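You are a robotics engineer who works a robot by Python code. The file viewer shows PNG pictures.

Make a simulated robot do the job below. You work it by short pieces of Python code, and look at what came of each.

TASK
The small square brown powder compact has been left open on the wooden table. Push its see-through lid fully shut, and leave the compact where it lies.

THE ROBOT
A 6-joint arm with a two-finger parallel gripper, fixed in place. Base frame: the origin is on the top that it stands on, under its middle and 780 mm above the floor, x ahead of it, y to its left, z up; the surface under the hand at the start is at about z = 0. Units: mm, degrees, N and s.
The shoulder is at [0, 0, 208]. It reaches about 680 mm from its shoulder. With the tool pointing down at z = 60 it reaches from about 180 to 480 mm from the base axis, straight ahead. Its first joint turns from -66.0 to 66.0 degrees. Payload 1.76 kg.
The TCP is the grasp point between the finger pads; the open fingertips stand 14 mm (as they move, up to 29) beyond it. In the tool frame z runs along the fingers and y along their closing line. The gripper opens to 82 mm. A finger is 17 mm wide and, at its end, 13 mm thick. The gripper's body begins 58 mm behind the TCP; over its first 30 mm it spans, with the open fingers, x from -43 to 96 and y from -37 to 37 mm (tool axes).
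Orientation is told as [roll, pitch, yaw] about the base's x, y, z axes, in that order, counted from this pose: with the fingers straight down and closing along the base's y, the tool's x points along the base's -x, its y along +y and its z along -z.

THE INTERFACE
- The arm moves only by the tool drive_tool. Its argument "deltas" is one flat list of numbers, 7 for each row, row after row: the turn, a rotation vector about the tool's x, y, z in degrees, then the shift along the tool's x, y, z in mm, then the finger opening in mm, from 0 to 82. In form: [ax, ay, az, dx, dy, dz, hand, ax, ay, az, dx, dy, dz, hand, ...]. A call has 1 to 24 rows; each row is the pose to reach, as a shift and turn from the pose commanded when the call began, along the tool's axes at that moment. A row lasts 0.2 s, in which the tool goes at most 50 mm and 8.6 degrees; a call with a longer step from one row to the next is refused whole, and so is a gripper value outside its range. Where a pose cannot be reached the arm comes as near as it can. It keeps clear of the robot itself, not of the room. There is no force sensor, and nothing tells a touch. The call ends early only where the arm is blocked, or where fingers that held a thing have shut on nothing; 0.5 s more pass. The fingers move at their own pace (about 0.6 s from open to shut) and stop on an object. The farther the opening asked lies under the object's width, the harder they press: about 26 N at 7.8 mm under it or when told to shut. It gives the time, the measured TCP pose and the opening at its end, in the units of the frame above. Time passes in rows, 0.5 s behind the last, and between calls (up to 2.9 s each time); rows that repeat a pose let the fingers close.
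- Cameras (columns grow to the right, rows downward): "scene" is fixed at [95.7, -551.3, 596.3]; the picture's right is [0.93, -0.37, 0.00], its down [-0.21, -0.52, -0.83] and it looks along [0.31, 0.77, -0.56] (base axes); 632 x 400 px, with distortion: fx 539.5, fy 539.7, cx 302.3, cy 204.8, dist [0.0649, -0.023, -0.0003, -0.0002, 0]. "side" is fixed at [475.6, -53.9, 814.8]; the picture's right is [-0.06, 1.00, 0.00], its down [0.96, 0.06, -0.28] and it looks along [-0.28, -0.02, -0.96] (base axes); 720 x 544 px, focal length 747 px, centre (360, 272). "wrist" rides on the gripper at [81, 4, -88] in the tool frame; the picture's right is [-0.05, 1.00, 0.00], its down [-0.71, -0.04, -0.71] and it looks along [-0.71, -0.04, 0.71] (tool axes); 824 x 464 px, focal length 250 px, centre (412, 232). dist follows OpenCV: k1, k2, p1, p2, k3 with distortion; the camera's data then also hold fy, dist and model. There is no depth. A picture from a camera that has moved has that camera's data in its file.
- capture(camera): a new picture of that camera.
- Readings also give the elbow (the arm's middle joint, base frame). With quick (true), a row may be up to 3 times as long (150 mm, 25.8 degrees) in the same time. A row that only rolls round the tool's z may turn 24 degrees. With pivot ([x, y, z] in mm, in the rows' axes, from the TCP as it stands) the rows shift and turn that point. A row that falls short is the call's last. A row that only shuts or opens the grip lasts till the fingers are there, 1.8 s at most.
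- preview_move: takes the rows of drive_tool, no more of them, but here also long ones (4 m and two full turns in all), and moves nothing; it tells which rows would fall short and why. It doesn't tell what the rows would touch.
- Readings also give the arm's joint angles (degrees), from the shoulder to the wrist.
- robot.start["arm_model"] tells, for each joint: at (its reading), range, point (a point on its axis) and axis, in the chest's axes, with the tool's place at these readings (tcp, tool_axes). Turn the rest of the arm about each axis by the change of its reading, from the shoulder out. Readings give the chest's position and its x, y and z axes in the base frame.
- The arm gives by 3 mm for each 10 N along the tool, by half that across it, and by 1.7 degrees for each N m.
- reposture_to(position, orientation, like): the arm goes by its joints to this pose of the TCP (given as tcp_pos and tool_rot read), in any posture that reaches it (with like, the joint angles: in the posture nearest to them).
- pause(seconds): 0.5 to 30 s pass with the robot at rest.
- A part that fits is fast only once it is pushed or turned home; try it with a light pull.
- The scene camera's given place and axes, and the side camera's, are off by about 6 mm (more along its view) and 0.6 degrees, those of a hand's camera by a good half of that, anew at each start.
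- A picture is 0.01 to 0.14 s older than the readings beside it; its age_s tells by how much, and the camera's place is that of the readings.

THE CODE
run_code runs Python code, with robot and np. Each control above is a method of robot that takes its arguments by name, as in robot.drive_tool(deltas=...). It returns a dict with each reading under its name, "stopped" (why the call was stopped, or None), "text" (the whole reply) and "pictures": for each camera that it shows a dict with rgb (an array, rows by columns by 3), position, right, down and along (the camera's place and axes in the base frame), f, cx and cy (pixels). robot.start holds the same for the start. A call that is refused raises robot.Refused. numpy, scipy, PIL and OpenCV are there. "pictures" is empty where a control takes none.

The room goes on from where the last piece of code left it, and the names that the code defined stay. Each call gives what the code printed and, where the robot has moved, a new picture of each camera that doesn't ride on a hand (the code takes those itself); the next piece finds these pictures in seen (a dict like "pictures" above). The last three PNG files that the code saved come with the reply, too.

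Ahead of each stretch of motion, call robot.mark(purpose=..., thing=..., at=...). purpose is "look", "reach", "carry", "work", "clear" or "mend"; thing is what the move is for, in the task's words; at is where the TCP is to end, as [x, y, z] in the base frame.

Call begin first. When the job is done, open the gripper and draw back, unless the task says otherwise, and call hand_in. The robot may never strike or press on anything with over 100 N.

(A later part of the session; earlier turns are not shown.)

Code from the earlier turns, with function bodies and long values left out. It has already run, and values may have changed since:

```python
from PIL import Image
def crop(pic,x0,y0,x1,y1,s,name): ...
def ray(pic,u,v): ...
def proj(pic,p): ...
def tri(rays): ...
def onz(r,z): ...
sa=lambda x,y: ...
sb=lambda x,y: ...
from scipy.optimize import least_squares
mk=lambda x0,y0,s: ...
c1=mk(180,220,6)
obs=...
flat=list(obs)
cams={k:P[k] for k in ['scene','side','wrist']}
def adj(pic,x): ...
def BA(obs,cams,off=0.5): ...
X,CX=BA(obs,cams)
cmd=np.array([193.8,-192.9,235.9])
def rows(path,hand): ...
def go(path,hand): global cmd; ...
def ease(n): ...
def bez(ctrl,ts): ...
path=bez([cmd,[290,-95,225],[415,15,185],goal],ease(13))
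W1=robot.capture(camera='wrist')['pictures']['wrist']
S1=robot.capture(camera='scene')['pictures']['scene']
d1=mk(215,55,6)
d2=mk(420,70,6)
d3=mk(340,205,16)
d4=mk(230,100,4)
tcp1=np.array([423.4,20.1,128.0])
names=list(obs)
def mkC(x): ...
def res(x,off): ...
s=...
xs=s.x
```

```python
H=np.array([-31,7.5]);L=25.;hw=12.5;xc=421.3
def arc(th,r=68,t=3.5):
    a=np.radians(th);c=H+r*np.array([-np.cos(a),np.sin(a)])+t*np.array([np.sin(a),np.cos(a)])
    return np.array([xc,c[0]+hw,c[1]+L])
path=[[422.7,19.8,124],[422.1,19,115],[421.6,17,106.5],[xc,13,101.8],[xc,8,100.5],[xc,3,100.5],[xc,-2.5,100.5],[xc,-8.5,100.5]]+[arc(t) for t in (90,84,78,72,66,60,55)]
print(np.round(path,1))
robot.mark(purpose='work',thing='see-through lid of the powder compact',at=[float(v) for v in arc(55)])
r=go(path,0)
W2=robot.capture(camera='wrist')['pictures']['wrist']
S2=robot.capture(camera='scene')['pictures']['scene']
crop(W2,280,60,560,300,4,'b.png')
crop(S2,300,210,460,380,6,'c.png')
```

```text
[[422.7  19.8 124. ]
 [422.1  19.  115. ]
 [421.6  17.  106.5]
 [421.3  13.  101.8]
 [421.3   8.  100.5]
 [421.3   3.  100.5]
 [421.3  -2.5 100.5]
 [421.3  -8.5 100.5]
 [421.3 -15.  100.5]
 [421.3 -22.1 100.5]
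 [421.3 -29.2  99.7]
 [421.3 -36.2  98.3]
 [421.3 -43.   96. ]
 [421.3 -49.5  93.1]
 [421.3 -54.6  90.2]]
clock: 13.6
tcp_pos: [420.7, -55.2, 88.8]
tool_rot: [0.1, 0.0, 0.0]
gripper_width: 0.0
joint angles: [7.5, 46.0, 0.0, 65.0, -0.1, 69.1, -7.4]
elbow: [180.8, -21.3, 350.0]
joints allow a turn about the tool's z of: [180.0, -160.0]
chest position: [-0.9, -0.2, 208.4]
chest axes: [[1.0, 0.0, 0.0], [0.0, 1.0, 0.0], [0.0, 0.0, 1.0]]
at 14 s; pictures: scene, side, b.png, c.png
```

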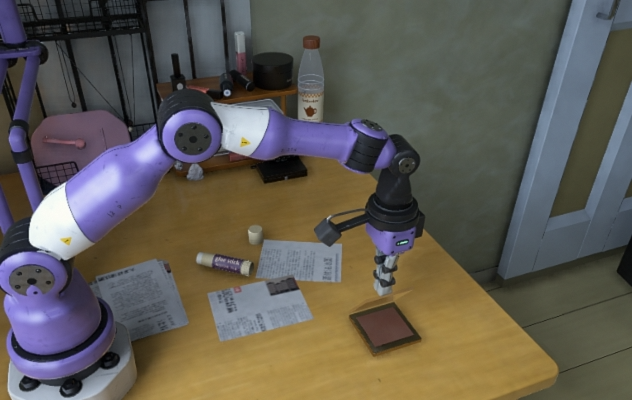

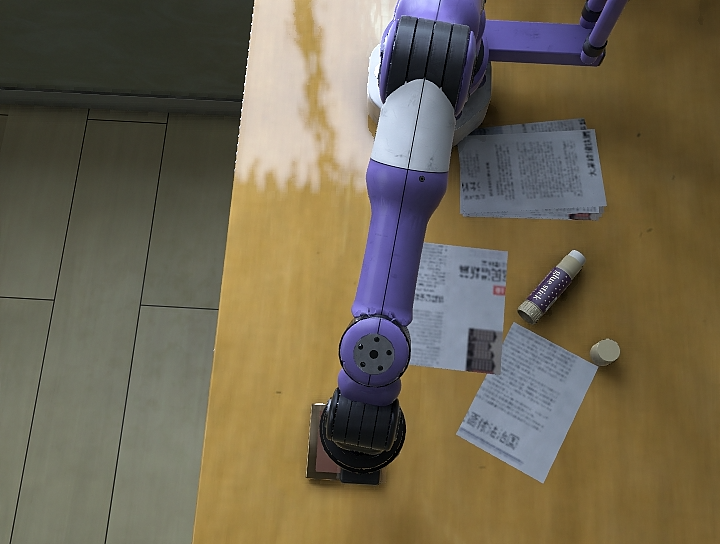

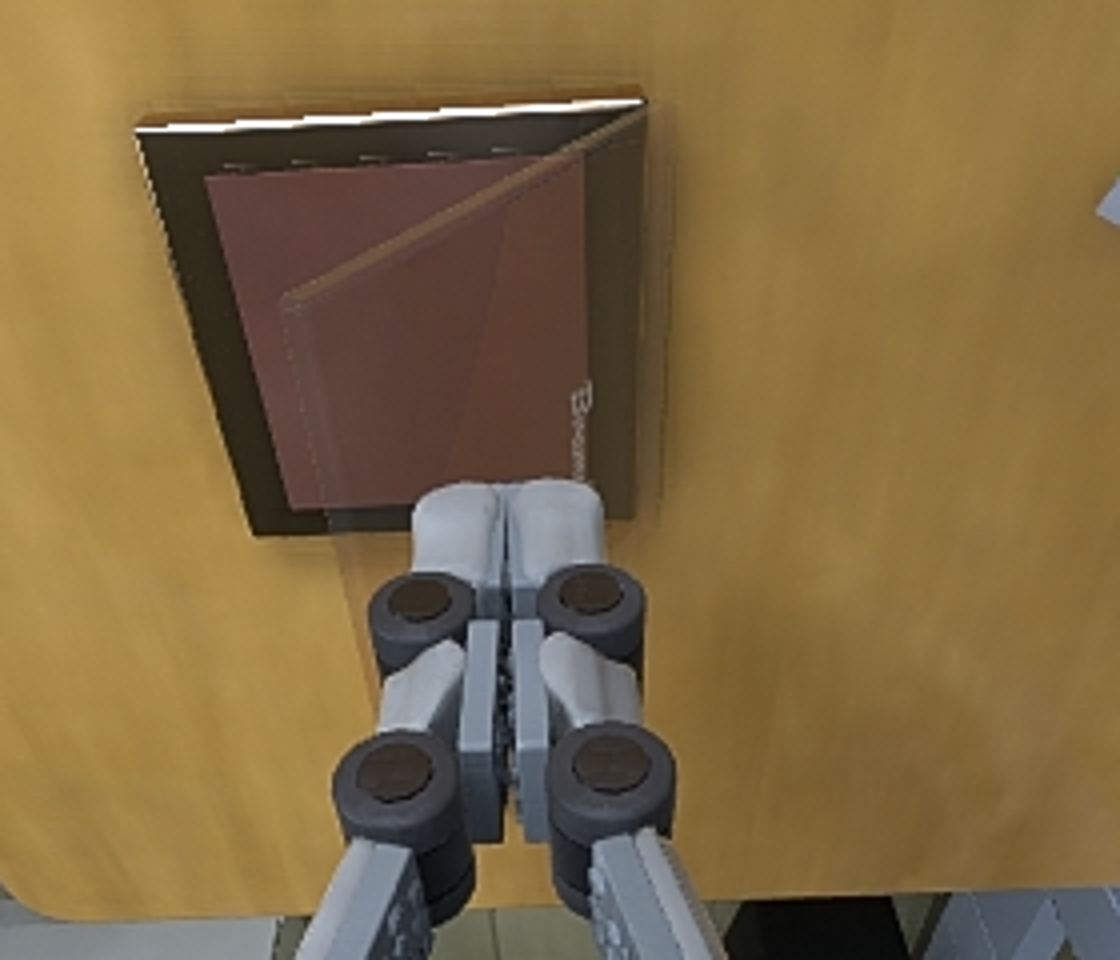

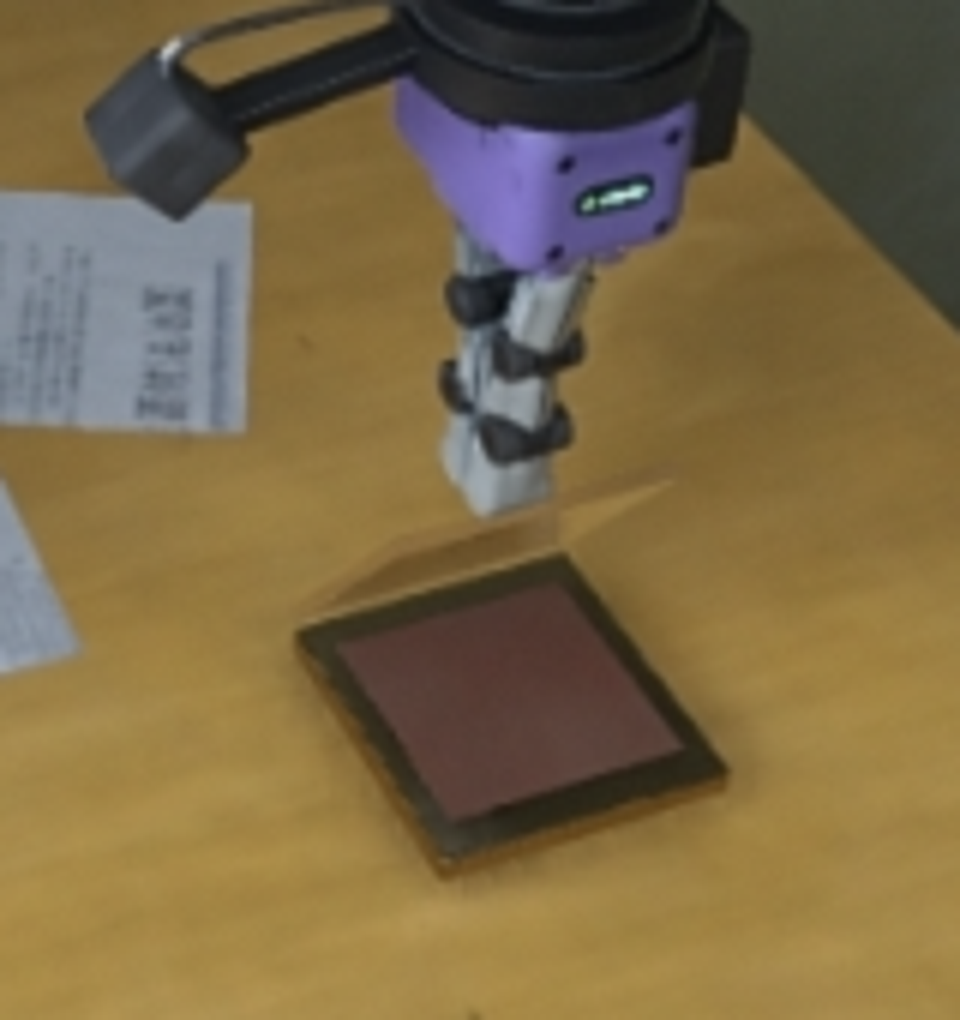

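```python
Wa=adj(W2,xs[12:18]);Sa=adj(S2,xs[:6])
e1=mk(280.5,60.5,4);e2=mk(300.5,210.5,6)
for k,(a,b) in {'pan1':((583,153),(337,646)),'pan3':((206,177),(447,822)),'pan4':((291,508),(686,747)),'front_near':((135,129),(438,860)),'hinge_near':((646,98),(294,633)),'lidtop':((283,305),(386,545))}.items():
    r1=ray(Wa,*e1(*a));r2=ray(Sa,*e2(*b))
    p,e=tri([r1,r2]);print(k,p.round(1),np.round(e,1),onz(r1,7.5).round(1))
o,d=ray(Wa,*e1(283,305));p=o+d*(383-o[0])/d[0];print(p)
```

```text
pan1 [389.9 -41.8   6.8] [0.7 0.7] [389.  -41.7   7.5]
pan3 [ 389.4 -101.9    6.7] [0. 0.] [ 389.2 -101.6    7.5]
pan4 [ 453.5 -102.3    6.8] [0.7 0.7] [ 452.2 -102.     7.5]
front_near [ 382.1 -111.     6.4] [0.1 0.1] [ 381.8 -110.6    7.5]
hinge_near [383.2 -31.9   4.5] [0.5 0.5] [381.9 -32.1   7.5]
lidtop [381.5 -76.1  74.9] [0.2 0.2] [410.5 -94.1   7.5]
[383.         -76.9913764   71.79968213]
at 14 s; pictures: none, as the robot has not moved
```

```python
H=np.array([-32,7.2])
path=[arc(t,r) for t,r in zip((51,45,39,33,27,21,15,10,6,3,1),np.linspace(68,70,11))]
end=np.array([xc,-89.5,34.0])
path+=[(path[-1]+end)/2,end]
print(np.round(path,1))
robot.mark(purpose='work',thing='see-through lid of the powder compact',at=[float(v) for v in end])
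r=go(path,0)
W3=robot.capture(camera='wrist')['pictures']['wrist']
S3=robot.capture(camera='scene')['pictures']['scene']
crop(W3,320,90,580,290,4,'b.png')
crop(S3,335,275,435,370,10,'c.png')
```

```text
[[421.3 -59.6  87.2]
 [421.3 -65.2  82.9]
 [421.3 -70.5  78. ]
 [421.3 -75.1  72.5]
 [421.3 -79.2  66.6]
 [421.3 -82.7  60.2]
 [421.3 -85.4  53.5]
 [421.3 -87.2  47.7]
 [421.3 -88.4  43. ]
 [421.3 -89.   39.3]
 [421.3 -89.4  36.9]
 [421.3 -89.5  35.5]
 [421.3 -89.5  34. ]]
clock: 17.2
tcp_pos: [421.3, -90.6, 39.8]
tool_rot: [0.0, 0.0, 0.0]
gripper_width: 0.0
joint angles: [12.0, 53.0, 0.0, 64.4, 0.0, 62.7, -12.0]
elbow: [196.5, -39.5, 328.4]
joints allow a turn about the tool's z of: [180.0, -160.0]
chest position: [-0.9, -0.2, 208.4]
chest axes: [[1.0, 0.0, 0.0002], [0.0, 1.0, 0.0], [-0.0002, 0.0, 1.0]]
at 18 s; pictures: scene, side, b.png, c.png
```

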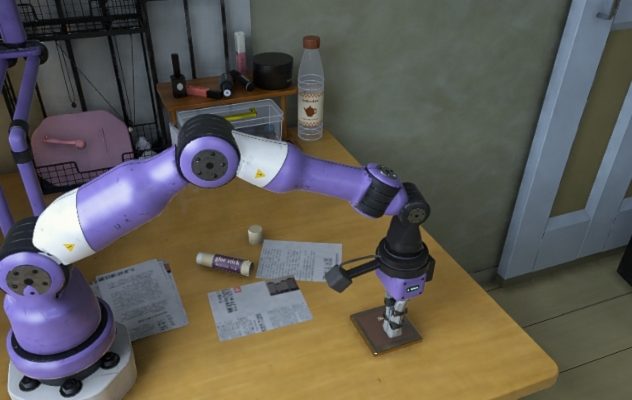

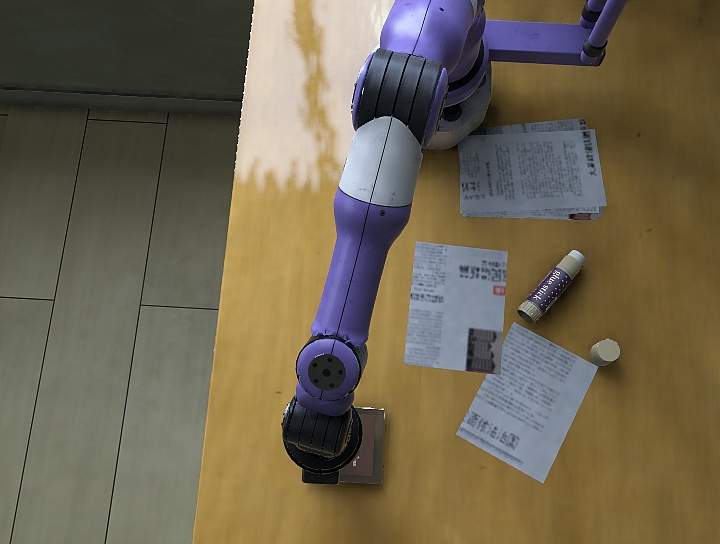

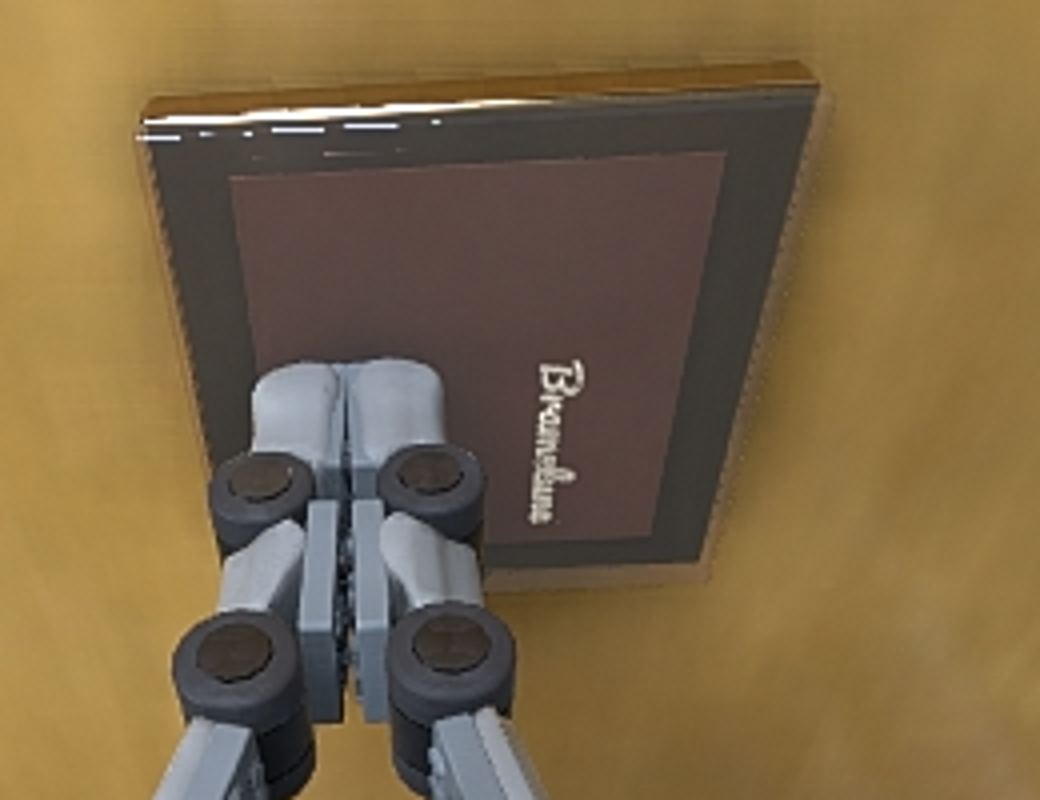

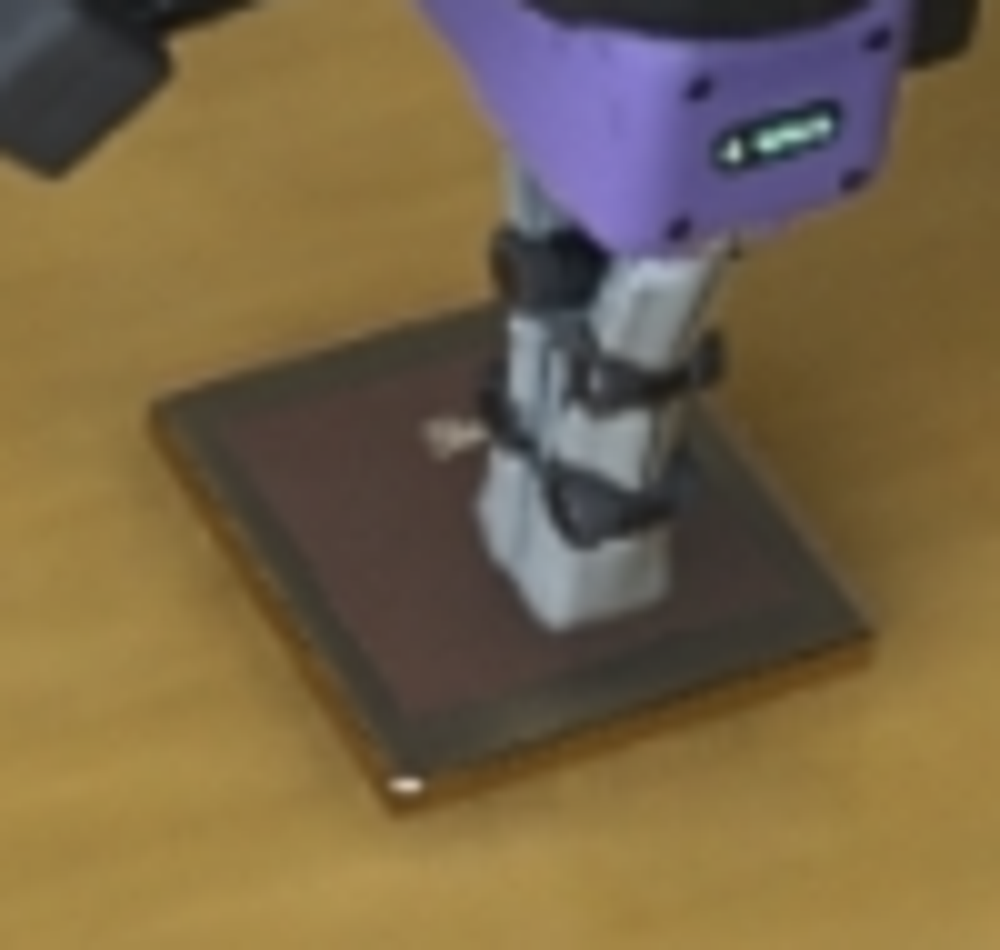

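```python
def crop2(pic,x0,y0,x1,y1,s,g=0.7):
    a=(255*(pic['rgb'][y0:y1,x0:x1]/255.)**g).astype(np.uint8)
    return np.array(Image.fromarray(a).resize(((x1-x0)*s,(y1-y0)*s),Image.BICUBIC))
Image.fromarray(np.hstack([crop2(W3,345,100,395,150,12),crop2(W3,490,95,540,145,12)])).save('a.png')
Image.fromarray(crop2(W3,435,205,515,250,12)).save('b.png')
Wa=adj(W3,xs[12:18])
f1=mk(320.5,90.5,4)
for n,uv in {'base bottom front':(150,98),'base top front':(141,120),'lid top front':(137,137),'base bottom hinge':(800,61),'base top hinge':(820,81),'lid top hinge':(832,95)}.items():
    o,d=ray(Wa,*f1(*uv));print(n,(o+d*(383-o[0])/d[0]).round(1))
```

```text
base bottom front [ 383.  -111.7    3.7]
base top front [ 383.  -111.7   10.5]
lid top front [ 383.  -111.4   15.5]
base bottom hinge [383.  -34.9   4.1]
base top hinge [383.  -34.7  10.7]
lid top hinge [383.  -34.8  14.9]
at 18 s; pictures: a.png, b.png
```

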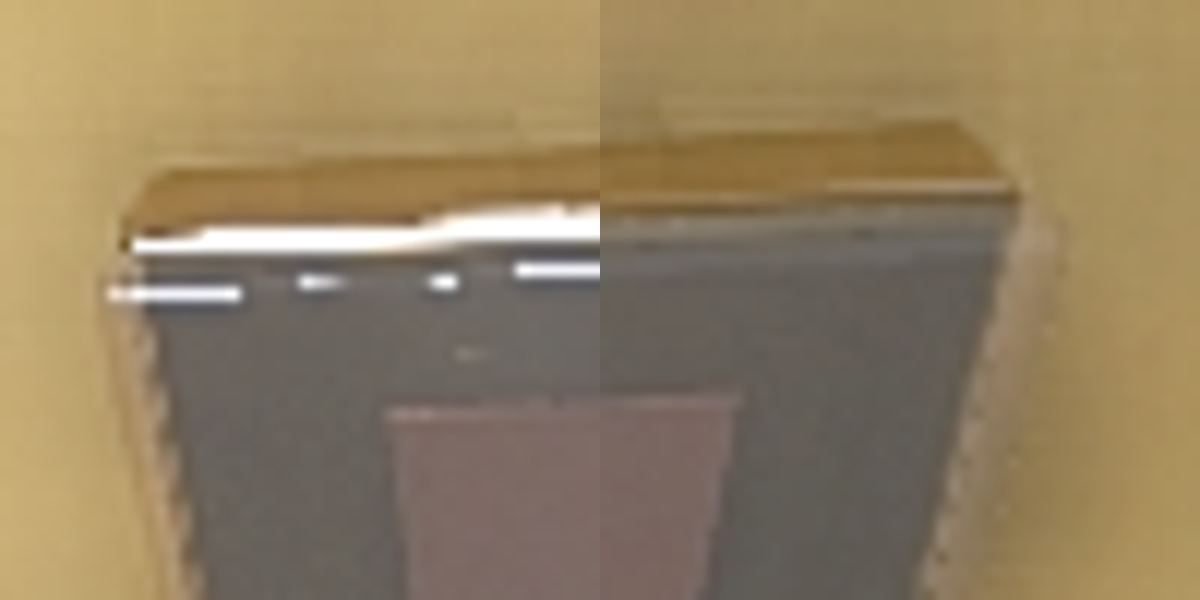

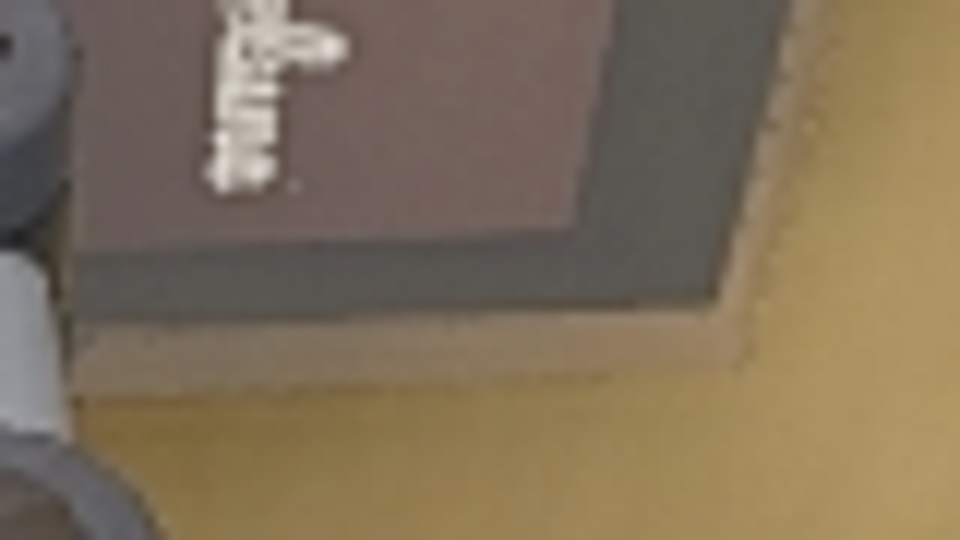

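```python
caps=[robot.capture(camera='wrist') for _ in range(6)]
A=np.mean([c['pictures']['wrist']['rgb'].astype(float) for c in caps],0)
print(caps[-1]['pictures']['wrist']['position'],W3['position'])
def show(A,x0,y0,x1,y1,sx,sy,lo,hi,name):
    a=np.clip((A[y0:y1,x0:x1]-lo)/(hi-lo),0,1)*255
    Image.fromarray(a.astype(np.uint8)).resize(((x1-x0)*sx,(y1-y0)*sy),Image.NEAREST).save(name)
show(A,348,100,535,140,7,20,30,160,'a.png')
show(A,435,220,510,245,14,28,40,160,'b.png')
A3=A
```

```text
[343.1 -86.5 126.5] [342.9 -86.1 127.7]
at 22 s; pictures: a.png, b.png
```

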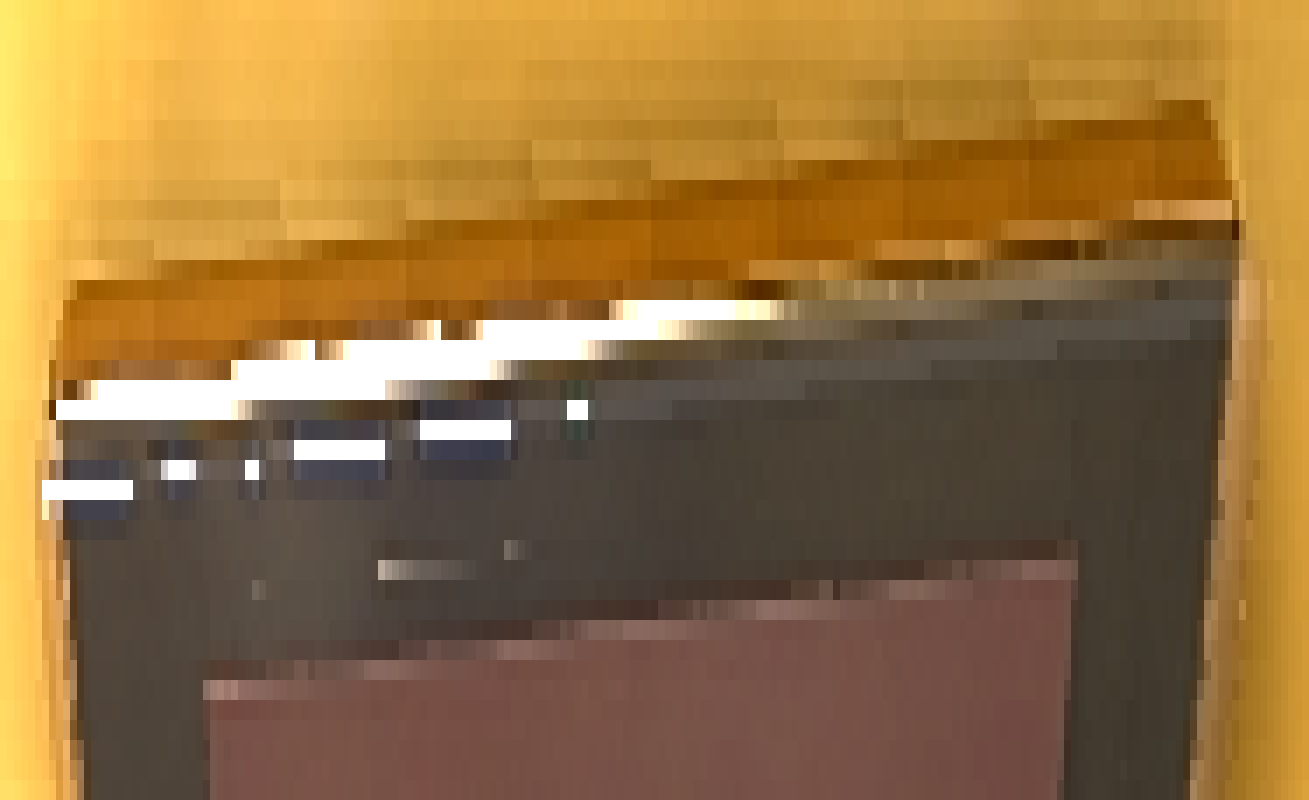

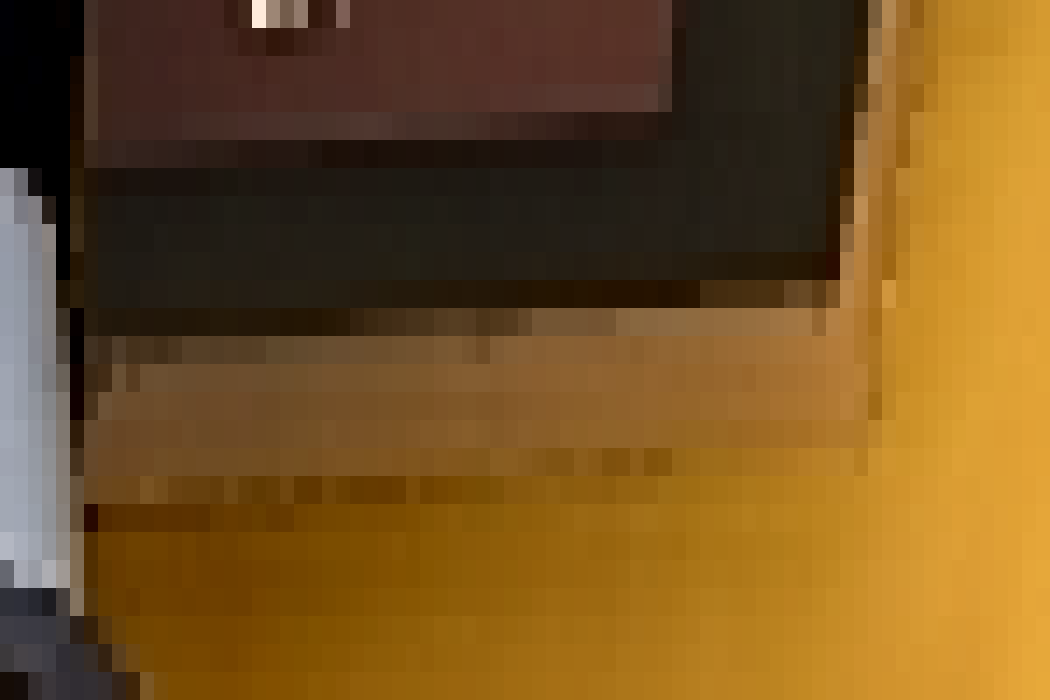

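```python
goal=np.array([355,-95,125.])
path=bez([cmd,[xc,-89.5,85],[410,-90,115],goal],ease(9))
print(np.round(path,1))
robot.mark(purpose='clear',thing='powder compact',at=[355,-95,125])
r=go(path,[0,0,0,0,25,50,75,82,82])
W4=robot.capture(camera='wrist')['pictures']['wrist']
S4=robot.capture(camera='scene')['pictures']['scene']
D4=robot.capture(camera='side')['pictures']['side']
crop(W4,350,130,510,260,7,'a.png')
crop(S4,335,275,435,370,10,'b.png')
crop(D4,290,380,440,510,7,'c.png')
```

```text
[[421.3 -89.5  39.2]
 [420.7 -89.5  52.3]
 [418.5 -89.7  69.4]
 [413.1 -90.1  86.9]
 [403.4 -90.8 102. ]
 [389.5 -91.9 113.2]
 [373.8 -93.3 120.3]
 [360.5 -94.5 123.9]
 [355.  -95.  125. ]]
clock: 24.2
tcp_pos: [356.1, -94.1, 125.6]
tool_rot: [0.2, 0.1, 0.0]
gripper_width: 82.1
joint angles: [15.1, 28.3, 0.0, 85.9, -0.5, 66.0, -14.7]
elbow: [125.2, -35.7, 399.9]
joints allow a turn about the tool's z of: [180.0, -150.0]
chest position: [-0.9, -0.2, 208.4]
chest axes: [[1.0, 0.0, 0.0], [0.0, 1.0, 0.0], [0.0, 0.0, 1.0]]
at 25 s; pictures: scene, side, a.png, b.png, c.png
```

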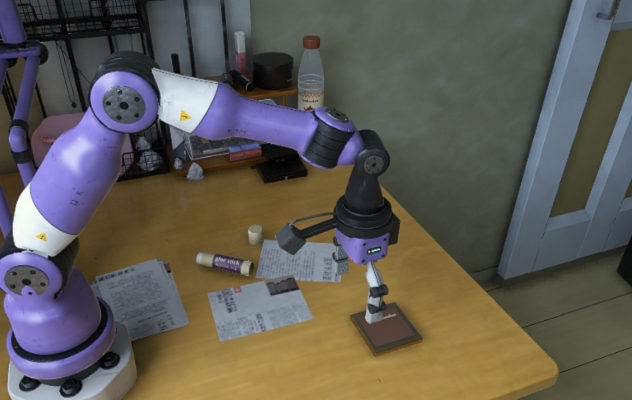

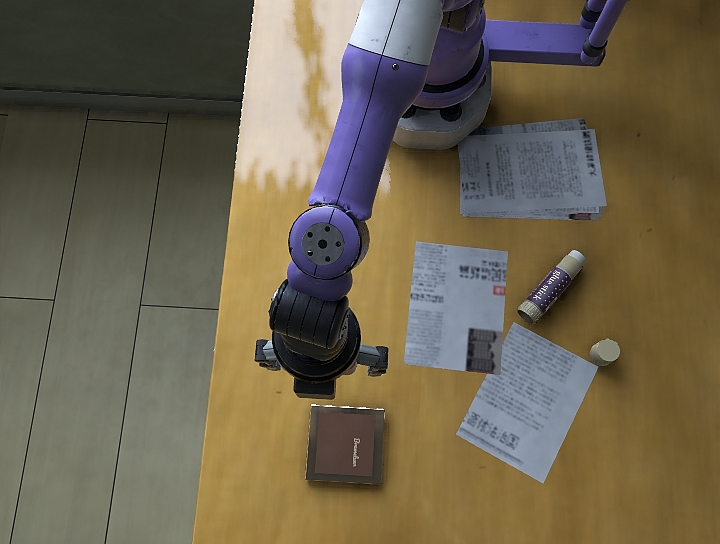

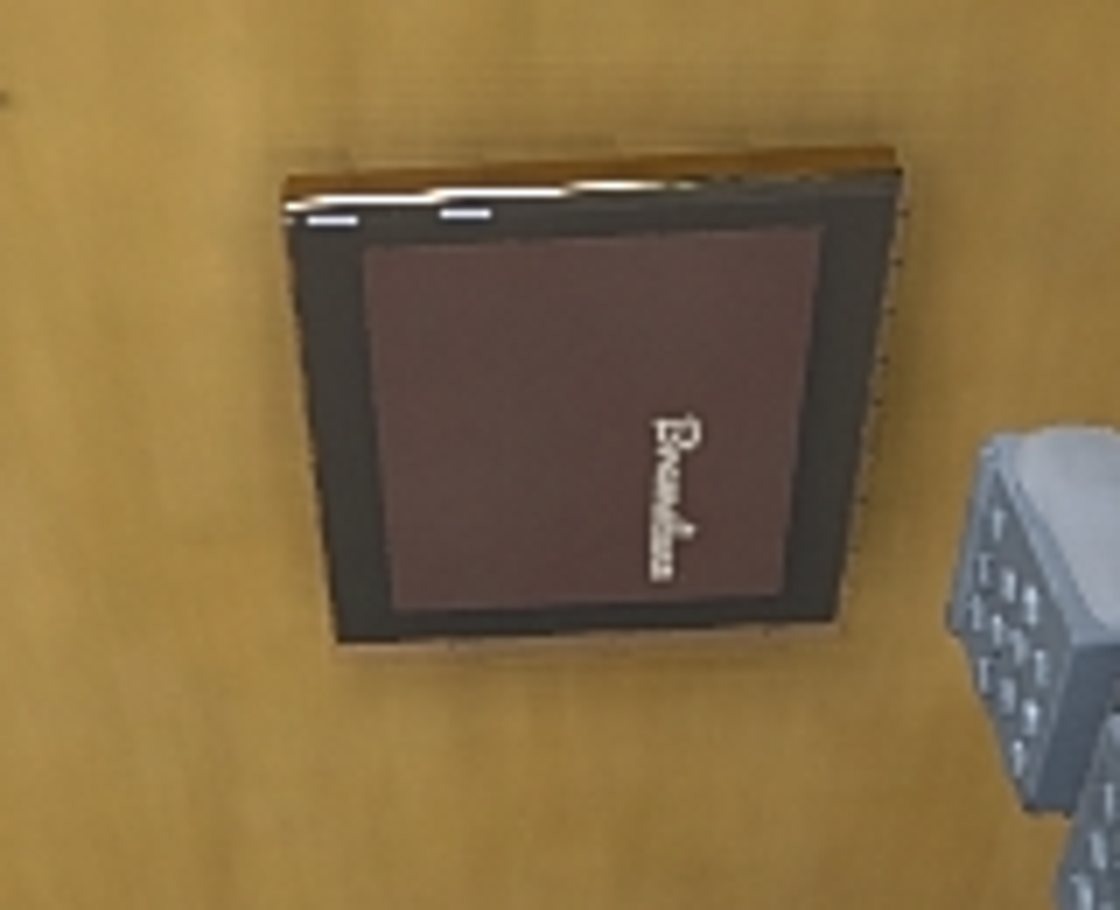

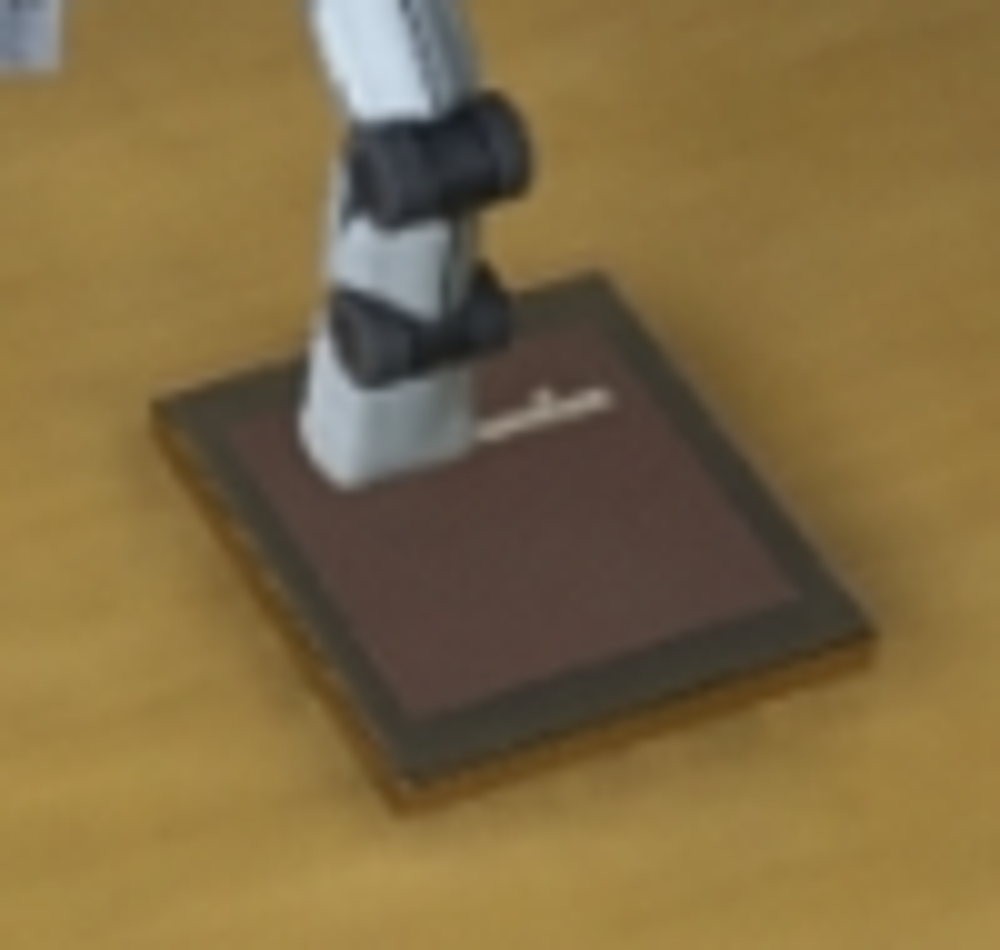

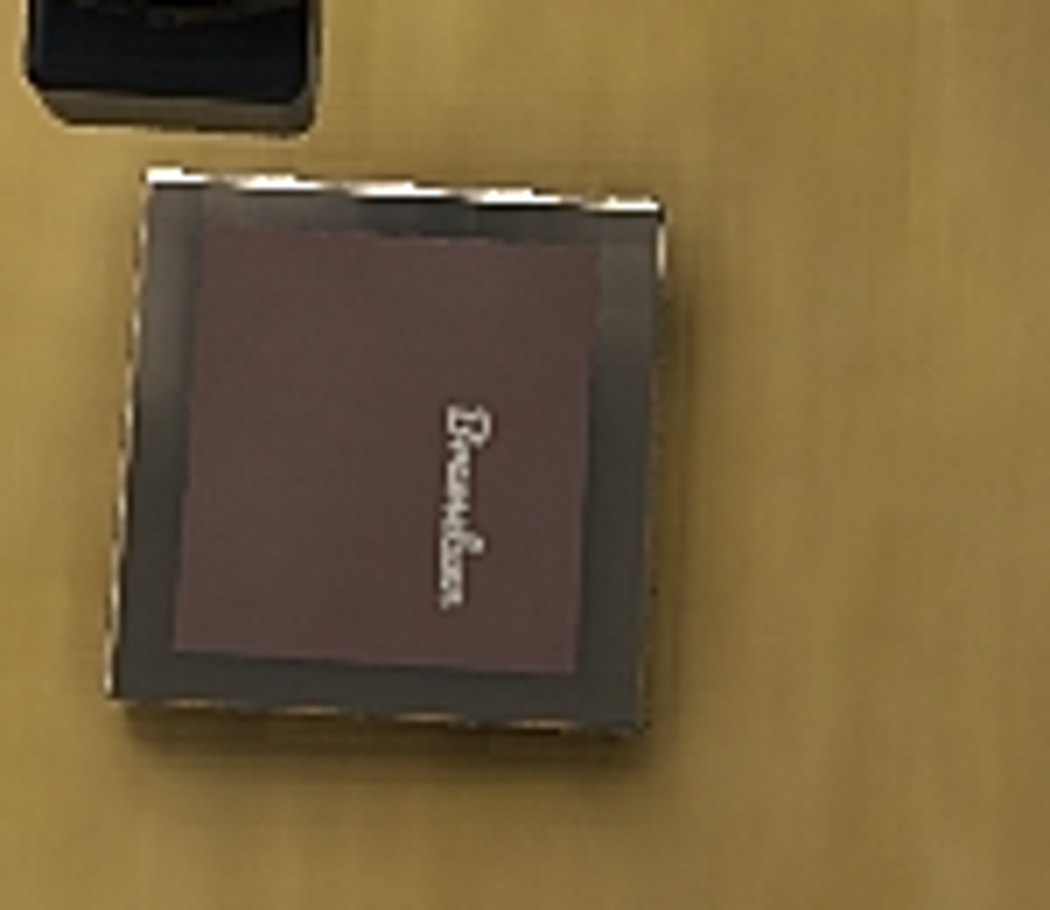

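Request:
hand_in()

```text
Handed in.
```

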